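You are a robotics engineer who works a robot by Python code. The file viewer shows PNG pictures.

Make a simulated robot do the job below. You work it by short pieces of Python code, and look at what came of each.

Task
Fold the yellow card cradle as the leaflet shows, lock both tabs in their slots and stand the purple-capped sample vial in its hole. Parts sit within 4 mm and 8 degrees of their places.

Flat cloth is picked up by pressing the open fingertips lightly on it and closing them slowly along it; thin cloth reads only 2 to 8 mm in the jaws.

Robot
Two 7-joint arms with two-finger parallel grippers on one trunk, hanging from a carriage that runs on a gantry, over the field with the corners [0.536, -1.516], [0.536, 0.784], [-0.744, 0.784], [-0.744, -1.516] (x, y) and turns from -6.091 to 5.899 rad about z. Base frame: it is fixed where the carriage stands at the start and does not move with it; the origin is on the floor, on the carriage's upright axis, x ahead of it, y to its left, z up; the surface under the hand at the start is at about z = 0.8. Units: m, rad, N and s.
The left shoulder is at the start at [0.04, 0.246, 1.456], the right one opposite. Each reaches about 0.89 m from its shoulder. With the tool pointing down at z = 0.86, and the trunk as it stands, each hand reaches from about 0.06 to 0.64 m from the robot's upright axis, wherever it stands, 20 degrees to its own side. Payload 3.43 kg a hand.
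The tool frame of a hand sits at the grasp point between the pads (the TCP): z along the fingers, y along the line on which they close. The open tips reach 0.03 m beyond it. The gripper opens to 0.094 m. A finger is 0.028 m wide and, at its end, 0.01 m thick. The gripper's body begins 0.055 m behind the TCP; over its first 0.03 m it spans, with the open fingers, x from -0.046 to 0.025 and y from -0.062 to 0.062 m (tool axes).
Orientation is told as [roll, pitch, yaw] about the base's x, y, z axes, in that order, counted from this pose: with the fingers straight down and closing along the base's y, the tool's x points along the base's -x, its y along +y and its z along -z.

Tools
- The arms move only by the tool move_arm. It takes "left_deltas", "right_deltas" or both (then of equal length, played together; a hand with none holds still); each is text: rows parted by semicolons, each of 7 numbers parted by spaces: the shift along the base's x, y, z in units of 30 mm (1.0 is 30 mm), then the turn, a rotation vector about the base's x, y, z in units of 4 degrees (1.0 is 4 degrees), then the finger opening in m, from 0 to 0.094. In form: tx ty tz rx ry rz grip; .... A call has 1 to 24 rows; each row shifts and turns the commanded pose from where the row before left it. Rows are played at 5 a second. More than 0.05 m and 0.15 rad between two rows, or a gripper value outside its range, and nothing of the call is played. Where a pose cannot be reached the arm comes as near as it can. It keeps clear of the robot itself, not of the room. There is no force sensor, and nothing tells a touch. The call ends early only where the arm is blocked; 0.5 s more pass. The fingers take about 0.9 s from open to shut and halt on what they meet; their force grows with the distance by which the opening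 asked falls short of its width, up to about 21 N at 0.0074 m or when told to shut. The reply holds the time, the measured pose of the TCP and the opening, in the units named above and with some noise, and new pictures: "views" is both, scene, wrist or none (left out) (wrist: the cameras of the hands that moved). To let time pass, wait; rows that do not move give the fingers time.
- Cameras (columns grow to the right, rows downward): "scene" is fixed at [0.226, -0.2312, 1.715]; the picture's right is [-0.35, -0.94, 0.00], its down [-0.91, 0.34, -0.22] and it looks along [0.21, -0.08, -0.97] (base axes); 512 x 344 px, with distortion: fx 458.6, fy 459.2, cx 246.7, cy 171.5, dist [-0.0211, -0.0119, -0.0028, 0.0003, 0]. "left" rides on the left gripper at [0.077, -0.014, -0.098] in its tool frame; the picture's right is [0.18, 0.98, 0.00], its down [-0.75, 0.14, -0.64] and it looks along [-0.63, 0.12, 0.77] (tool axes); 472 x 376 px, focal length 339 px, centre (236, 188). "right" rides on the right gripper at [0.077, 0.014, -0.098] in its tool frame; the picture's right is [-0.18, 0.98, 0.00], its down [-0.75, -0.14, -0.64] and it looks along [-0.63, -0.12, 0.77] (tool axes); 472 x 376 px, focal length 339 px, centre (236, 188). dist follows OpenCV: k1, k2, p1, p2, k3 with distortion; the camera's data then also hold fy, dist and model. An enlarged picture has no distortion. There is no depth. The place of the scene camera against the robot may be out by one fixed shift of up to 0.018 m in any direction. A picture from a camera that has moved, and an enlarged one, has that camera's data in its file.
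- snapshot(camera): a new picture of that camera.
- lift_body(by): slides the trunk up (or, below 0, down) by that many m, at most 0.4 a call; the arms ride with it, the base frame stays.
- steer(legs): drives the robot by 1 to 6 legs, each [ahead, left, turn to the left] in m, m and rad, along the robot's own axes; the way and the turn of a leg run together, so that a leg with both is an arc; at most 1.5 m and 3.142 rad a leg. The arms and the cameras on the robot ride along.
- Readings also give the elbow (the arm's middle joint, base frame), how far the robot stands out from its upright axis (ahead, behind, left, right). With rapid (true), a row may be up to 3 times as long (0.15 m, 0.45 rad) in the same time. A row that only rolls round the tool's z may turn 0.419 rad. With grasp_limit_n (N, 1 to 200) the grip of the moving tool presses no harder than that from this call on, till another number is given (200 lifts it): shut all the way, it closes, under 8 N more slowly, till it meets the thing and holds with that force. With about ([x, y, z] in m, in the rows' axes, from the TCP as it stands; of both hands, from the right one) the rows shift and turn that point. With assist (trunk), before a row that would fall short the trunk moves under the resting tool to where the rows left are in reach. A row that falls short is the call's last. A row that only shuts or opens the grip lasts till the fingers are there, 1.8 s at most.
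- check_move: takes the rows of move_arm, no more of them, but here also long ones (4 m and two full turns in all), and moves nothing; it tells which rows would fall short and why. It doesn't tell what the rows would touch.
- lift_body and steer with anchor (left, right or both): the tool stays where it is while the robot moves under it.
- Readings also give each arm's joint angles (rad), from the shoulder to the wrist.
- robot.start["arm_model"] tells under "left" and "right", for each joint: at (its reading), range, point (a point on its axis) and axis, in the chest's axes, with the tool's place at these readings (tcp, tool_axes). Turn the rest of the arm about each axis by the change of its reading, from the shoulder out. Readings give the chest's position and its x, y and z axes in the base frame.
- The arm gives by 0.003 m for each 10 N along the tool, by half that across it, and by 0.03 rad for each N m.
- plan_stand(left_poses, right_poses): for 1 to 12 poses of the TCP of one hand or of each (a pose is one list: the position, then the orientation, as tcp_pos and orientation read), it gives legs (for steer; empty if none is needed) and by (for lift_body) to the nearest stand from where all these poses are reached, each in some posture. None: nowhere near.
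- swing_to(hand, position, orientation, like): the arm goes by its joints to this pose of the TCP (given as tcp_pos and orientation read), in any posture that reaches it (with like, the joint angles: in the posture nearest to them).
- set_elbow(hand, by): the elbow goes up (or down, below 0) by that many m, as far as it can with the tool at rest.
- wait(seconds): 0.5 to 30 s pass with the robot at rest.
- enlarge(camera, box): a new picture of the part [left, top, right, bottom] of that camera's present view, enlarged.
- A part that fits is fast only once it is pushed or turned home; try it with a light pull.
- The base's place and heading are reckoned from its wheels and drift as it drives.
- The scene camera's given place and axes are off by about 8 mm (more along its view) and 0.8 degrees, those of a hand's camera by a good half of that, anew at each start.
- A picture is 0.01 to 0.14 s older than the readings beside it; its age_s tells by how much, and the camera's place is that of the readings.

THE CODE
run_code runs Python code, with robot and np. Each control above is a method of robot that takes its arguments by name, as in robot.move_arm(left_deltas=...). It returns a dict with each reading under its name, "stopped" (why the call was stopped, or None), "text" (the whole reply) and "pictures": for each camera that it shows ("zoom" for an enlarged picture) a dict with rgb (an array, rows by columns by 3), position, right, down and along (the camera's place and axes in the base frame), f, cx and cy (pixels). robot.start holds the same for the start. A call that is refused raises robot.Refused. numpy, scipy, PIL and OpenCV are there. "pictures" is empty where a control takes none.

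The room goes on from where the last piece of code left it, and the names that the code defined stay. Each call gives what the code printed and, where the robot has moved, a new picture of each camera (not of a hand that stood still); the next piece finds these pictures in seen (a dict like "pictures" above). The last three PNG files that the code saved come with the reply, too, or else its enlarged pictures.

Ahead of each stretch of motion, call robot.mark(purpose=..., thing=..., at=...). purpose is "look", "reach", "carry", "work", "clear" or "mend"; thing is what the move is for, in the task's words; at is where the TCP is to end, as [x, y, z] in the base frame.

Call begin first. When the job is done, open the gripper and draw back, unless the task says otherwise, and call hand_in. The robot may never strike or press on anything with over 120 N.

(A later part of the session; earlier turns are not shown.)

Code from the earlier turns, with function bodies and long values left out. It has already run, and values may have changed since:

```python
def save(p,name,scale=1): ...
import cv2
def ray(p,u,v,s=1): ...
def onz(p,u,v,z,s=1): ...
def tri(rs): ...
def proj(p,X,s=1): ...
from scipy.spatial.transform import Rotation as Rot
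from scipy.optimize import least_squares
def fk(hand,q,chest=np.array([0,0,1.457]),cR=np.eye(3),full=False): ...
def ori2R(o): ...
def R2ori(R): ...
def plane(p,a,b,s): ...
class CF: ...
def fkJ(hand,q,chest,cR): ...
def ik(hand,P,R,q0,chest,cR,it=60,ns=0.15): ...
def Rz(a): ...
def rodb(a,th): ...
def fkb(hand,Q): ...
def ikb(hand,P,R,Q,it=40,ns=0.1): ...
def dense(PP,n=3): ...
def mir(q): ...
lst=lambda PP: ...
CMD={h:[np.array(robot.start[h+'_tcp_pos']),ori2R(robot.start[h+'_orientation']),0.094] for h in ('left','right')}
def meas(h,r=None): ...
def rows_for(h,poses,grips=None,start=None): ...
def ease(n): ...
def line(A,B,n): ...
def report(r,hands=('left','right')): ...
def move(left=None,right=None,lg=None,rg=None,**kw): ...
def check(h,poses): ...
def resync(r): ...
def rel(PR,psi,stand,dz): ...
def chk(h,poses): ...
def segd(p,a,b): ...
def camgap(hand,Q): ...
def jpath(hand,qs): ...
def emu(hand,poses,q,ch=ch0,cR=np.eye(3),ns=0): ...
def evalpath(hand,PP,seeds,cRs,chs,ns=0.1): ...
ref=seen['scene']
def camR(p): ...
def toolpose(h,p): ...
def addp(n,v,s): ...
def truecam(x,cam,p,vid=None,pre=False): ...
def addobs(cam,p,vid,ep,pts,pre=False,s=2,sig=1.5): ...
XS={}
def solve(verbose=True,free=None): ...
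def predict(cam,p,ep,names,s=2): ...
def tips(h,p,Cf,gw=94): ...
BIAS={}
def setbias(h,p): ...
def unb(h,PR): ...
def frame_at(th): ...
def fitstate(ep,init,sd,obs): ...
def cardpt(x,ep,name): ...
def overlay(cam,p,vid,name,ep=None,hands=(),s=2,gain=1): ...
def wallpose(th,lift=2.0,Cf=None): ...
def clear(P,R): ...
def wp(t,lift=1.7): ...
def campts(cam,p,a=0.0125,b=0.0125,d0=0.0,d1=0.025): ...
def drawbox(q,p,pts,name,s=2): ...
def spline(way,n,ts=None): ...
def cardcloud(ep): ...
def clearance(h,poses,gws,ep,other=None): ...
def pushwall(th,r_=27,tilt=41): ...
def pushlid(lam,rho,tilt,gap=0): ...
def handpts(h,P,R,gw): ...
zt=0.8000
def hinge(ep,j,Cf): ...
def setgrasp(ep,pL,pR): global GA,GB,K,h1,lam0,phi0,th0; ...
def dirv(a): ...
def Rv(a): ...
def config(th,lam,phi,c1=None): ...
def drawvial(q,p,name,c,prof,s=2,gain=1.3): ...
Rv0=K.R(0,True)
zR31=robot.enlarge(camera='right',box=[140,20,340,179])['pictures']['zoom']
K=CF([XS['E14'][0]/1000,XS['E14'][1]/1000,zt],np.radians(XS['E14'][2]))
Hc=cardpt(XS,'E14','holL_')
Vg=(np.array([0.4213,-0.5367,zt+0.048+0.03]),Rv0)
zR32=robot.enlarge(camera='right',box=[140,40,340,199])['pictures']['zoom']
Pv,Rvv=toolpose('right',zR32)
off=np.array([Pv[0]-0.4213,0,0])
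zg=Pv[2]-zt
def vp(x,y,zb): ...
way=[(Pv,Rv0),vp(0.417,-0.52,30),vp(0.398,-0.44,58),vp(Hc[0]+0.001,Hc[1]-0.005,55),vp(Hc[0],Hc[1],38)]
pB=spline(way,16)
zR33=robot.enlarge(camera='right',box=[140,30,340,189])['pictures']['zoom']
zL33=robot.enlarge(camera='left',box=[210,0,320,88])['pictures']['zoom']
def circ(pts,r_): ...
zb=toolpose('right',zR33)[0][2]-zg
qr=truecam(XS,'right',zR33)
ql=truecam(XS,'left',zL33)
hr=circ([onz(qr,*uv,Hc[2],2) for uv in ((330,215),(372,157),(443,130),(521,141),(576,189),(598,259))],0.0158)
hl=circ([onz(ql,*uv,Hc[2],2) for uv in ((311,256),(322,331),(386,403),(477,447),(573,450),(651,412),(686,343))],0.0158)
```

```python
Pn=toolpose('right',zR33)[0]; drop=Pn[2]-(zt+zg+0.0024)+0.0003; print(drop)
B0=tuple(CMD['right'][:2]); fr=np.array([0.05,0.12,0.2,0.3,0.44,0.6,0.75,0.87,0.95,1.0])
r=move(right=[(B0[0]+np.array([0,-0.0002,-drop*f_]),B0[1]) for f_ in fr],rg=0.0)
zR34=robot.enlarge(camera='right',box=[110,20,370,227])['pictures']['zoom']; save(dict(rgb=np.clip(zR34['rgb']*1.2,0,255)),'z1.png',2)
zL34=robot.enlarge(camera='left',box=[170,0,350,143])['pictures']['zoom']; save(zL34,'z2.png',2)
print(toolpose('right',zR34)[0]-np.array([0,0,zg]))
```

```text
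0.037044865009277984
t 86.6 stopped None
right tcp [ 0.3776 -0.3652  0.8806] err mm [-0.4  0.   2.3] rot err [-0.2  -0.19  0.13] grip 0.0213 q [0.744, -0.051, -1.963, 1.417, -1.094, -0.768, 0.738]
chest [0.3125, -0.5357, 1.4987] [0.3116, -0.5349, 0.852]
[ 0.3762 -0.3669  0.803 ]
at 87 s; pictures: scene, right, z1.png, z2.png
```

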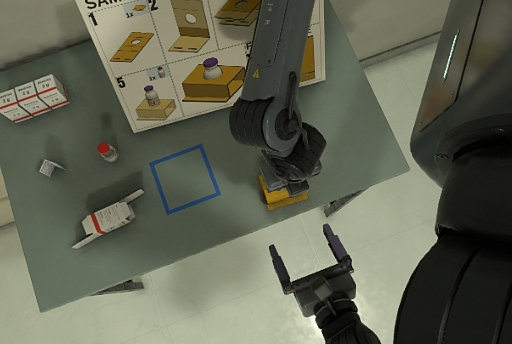

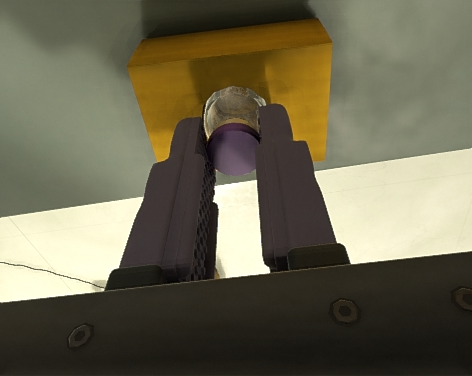

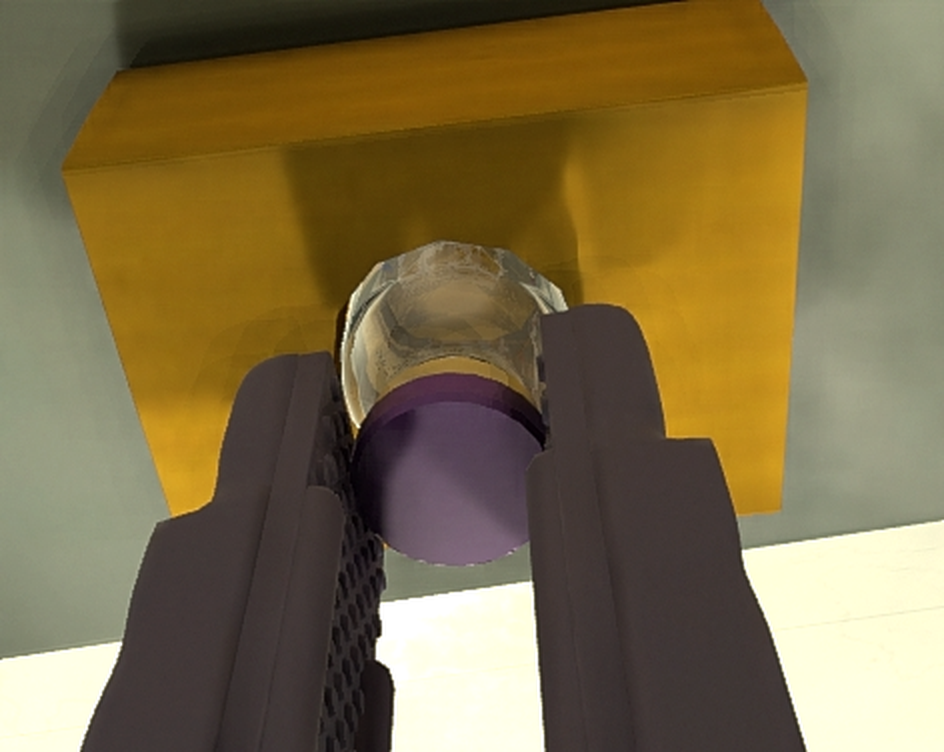

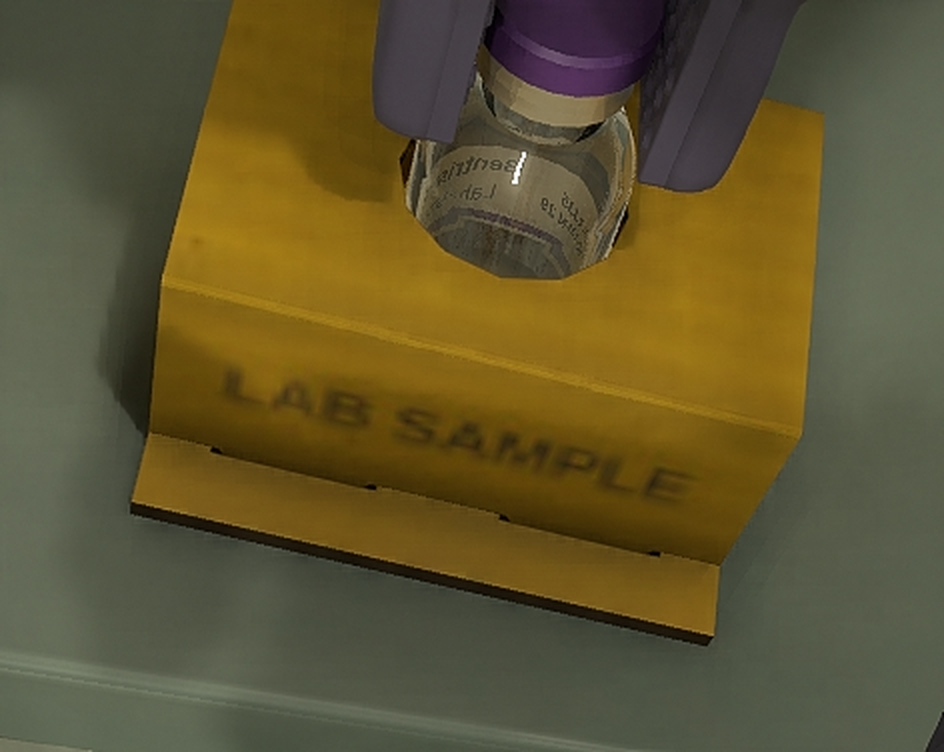

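```python
B0=tuple(CMD['right'][:2]); B0u=(B0[0]+np.array([0,0,0.0008]),B0[1])
Bend=(np.array([0.43,-0.52,0.965]),B0[1])
pB=[B0u]*3+spline([B0u,(B0[0]+np.array([0.002,-0.004,0.04]),B0[1]),(B0[0]+np.array([0.02,-0.06,0.075]),B0[1]),Bend],12)
print(chk('right',pB))
robot.mark(purpose='clear',thing='purple-capped sample vial',at=[float(x) for x in Bend[0]])
r=move(right=pB,rg=0.094)
zs35=robot.enlarge(camera='scene',box=[240,152,330,212])['pictures']['zoom']; save(zs35,'z1.png',2)
zL35=robot.enlarge(camera='left',box=[170,0,350,143])['pictures']['zoom']; save(zL35,'z2.png',2)
zR35=robot.enlarge(camera='right',box=[0,60,170,195])['pictures']['zoom']; save(zR35,'z3.png',2)
```

```text
every row is in reach
t 90.9 stopped None
right tcp [ 0.4287 -0.52    0.9659] err mm [-1.3 -0.   0.9] rot err [0.03 0.1  0.13] grip 0.0939 q [0.918, 0.176, -2.197, 2.093, -1.267, -0.918, 1.274]
chest [0.3134, -0.5358, 1.4979] [0.3116, -0.5349, 0.852]
at 91 s; pictures: scene, right, z1.png, z2.png, z3.png
```

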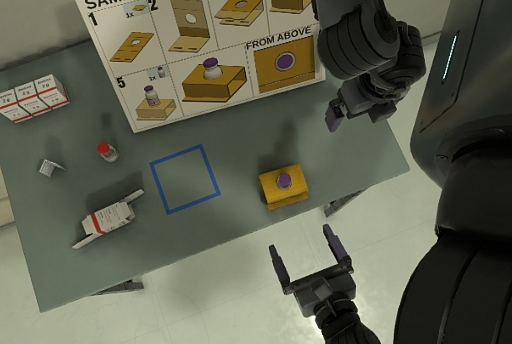

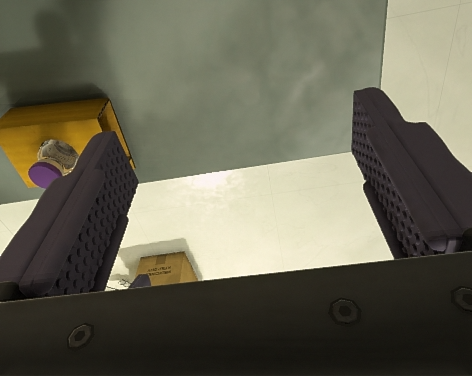

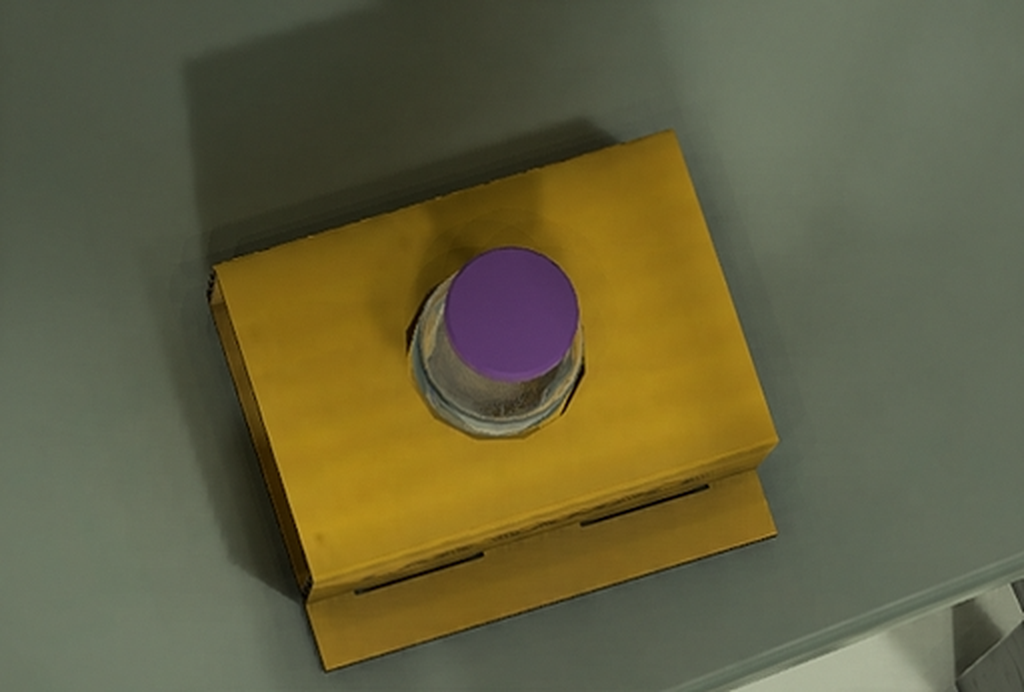

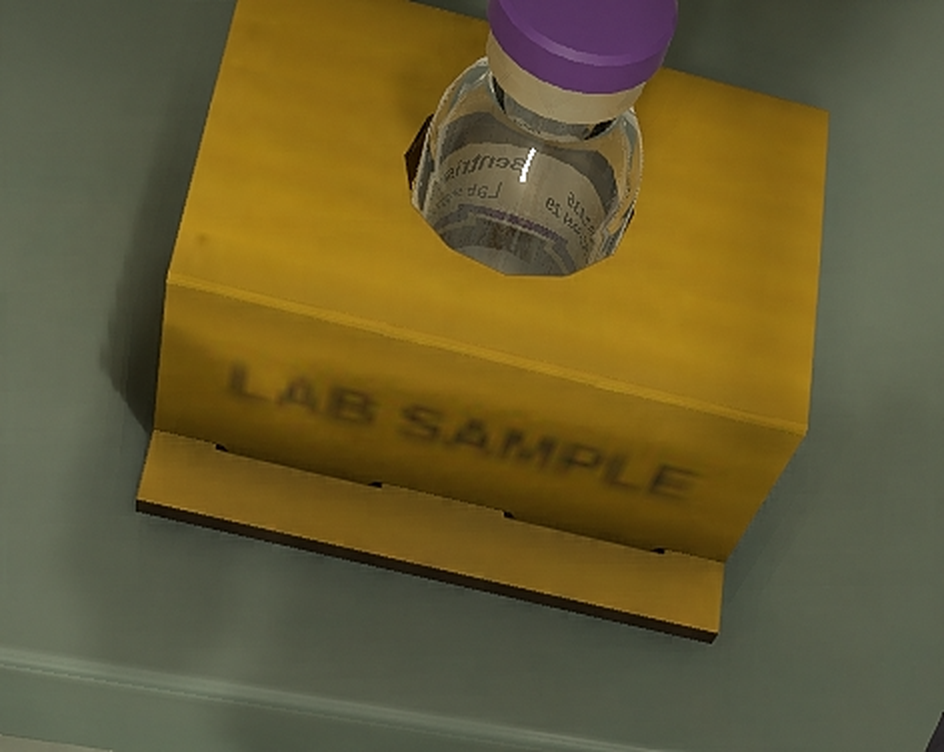

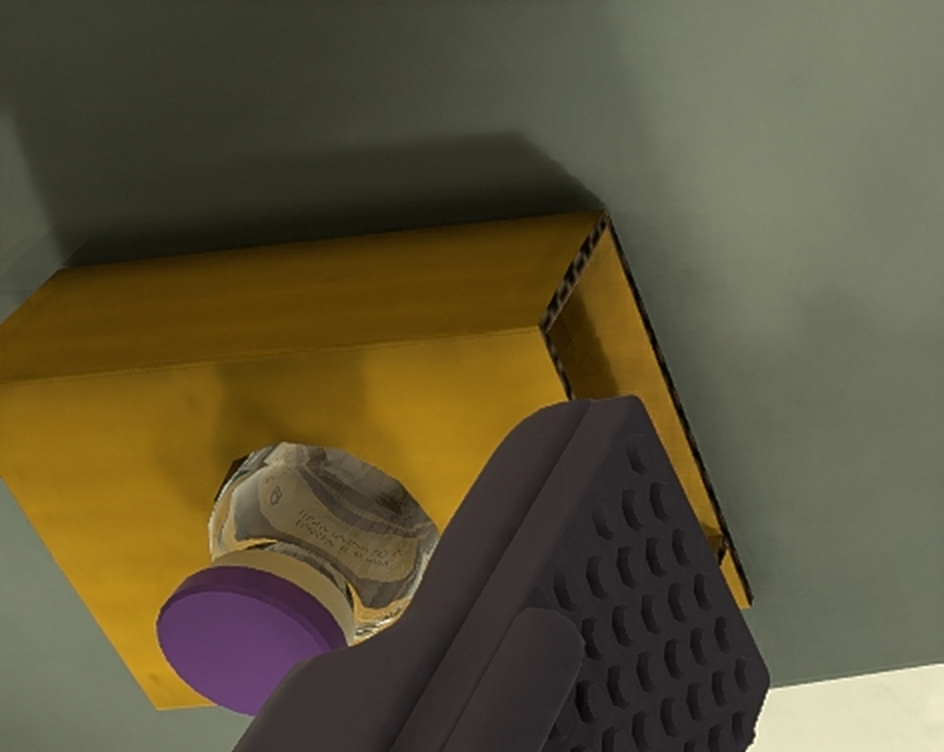

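```python
fitstate('E15',[408,-368.5,-4.3,90,90,90,0,0],[5,5,3,10,10,10,0.2,0.2],[
 ('left',zL35,'vL35',{'FL_':(154,429),'FR_':(725,561),'BL':(136,499),'BR':(719,633),'BL_':(136,511),'BR_':(714,643),'soiL':(381,487),'sooL':(216,449),'sooR':(665,553),'soiR':(505,516),'l0R_':(829,114)}),
 ('scene',zs35,None,{'holL_':(496,351),'soiL':(484,556),'sooL':(355,594),'sooR':(709,488),'soiR':(582,526),'BR':(776,534),'BL':(326,669),'FR_':(757,469),'FL_':(307,602)})])
Kf=CF([XS['E15'][0]/1000,XS['E15'][1]/1000,zt],np.radians(XS['E15'][2]))
c,e=tri([ray(truecam(XS,'scene',zs35),514,311,2),ray(truecam(XS,'right',zR35),247,651,2)])
print('cap top',Kf.inv(c),np.array(e)*1e3,'hole',Kf.inv(cardpt(XS,'E15','holL_')))
r=robot.wait(seconds=2)
zs36=robot.enlarge(camera='scene',box=[240,152,330,212])['pictures']['zoom']
print('change after waiting',np.abs(cv2.GaussianBlur(zs36['rgb'].astype(np.float32),(7,7),0)-cv2.GaussianBlur(zs35['rgb'].astype(np.float32),(7,7),0)).max())
now=robot.snapshot(camera='scene')['pictures']['scene']
save(dict(rgb=np.vstack([ref['rgb'][:270],now['rgb'][:270]])),'z1.png',2)
```

```text
left vL35 E15 rms 1.23 worst BR_ 2.4
  scene None E15 rms 0.85 worst holL_ 1.8
E15 [ 407.83 -368.94   -4.44   92.09   88.19   92.12    0.13   -0.27] sd [0.15 0.18 0.13 0.58 0.82 0.71 0.2  0.21]

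cap top [-28.5217  -1.2087  62.6014] [0.2146 0.2146] hole [-29.3322   0.      33.7632]
change after waiting 3.1845703
at 93 s; pictures: scene, z1.png
```

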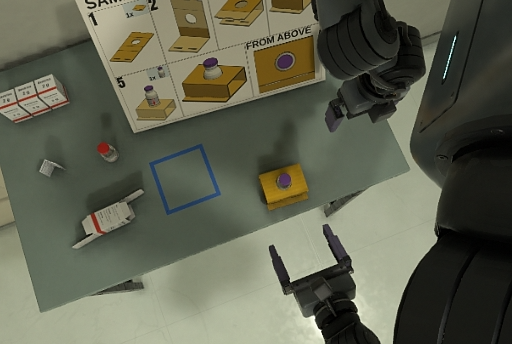

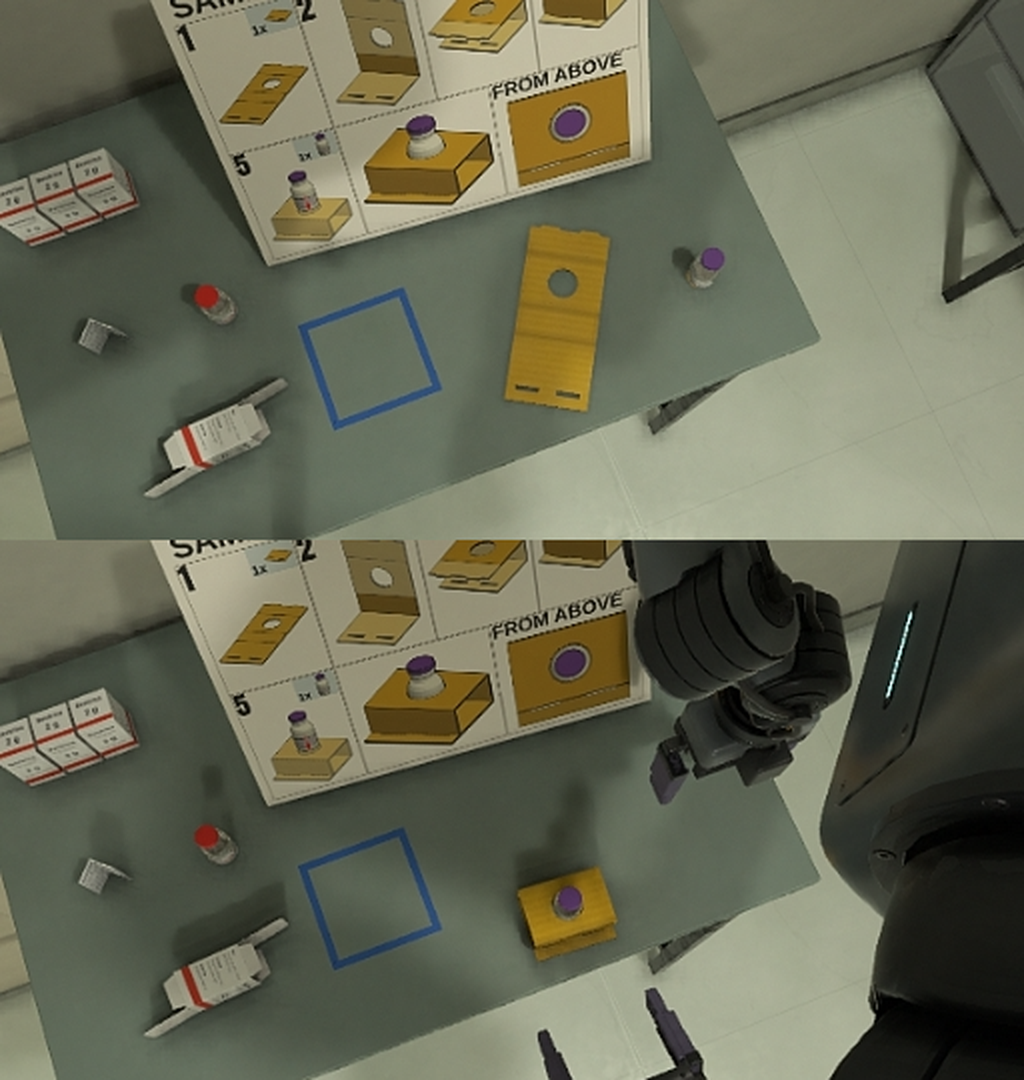

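Request:
hand_in()

```text
Handed in.
```

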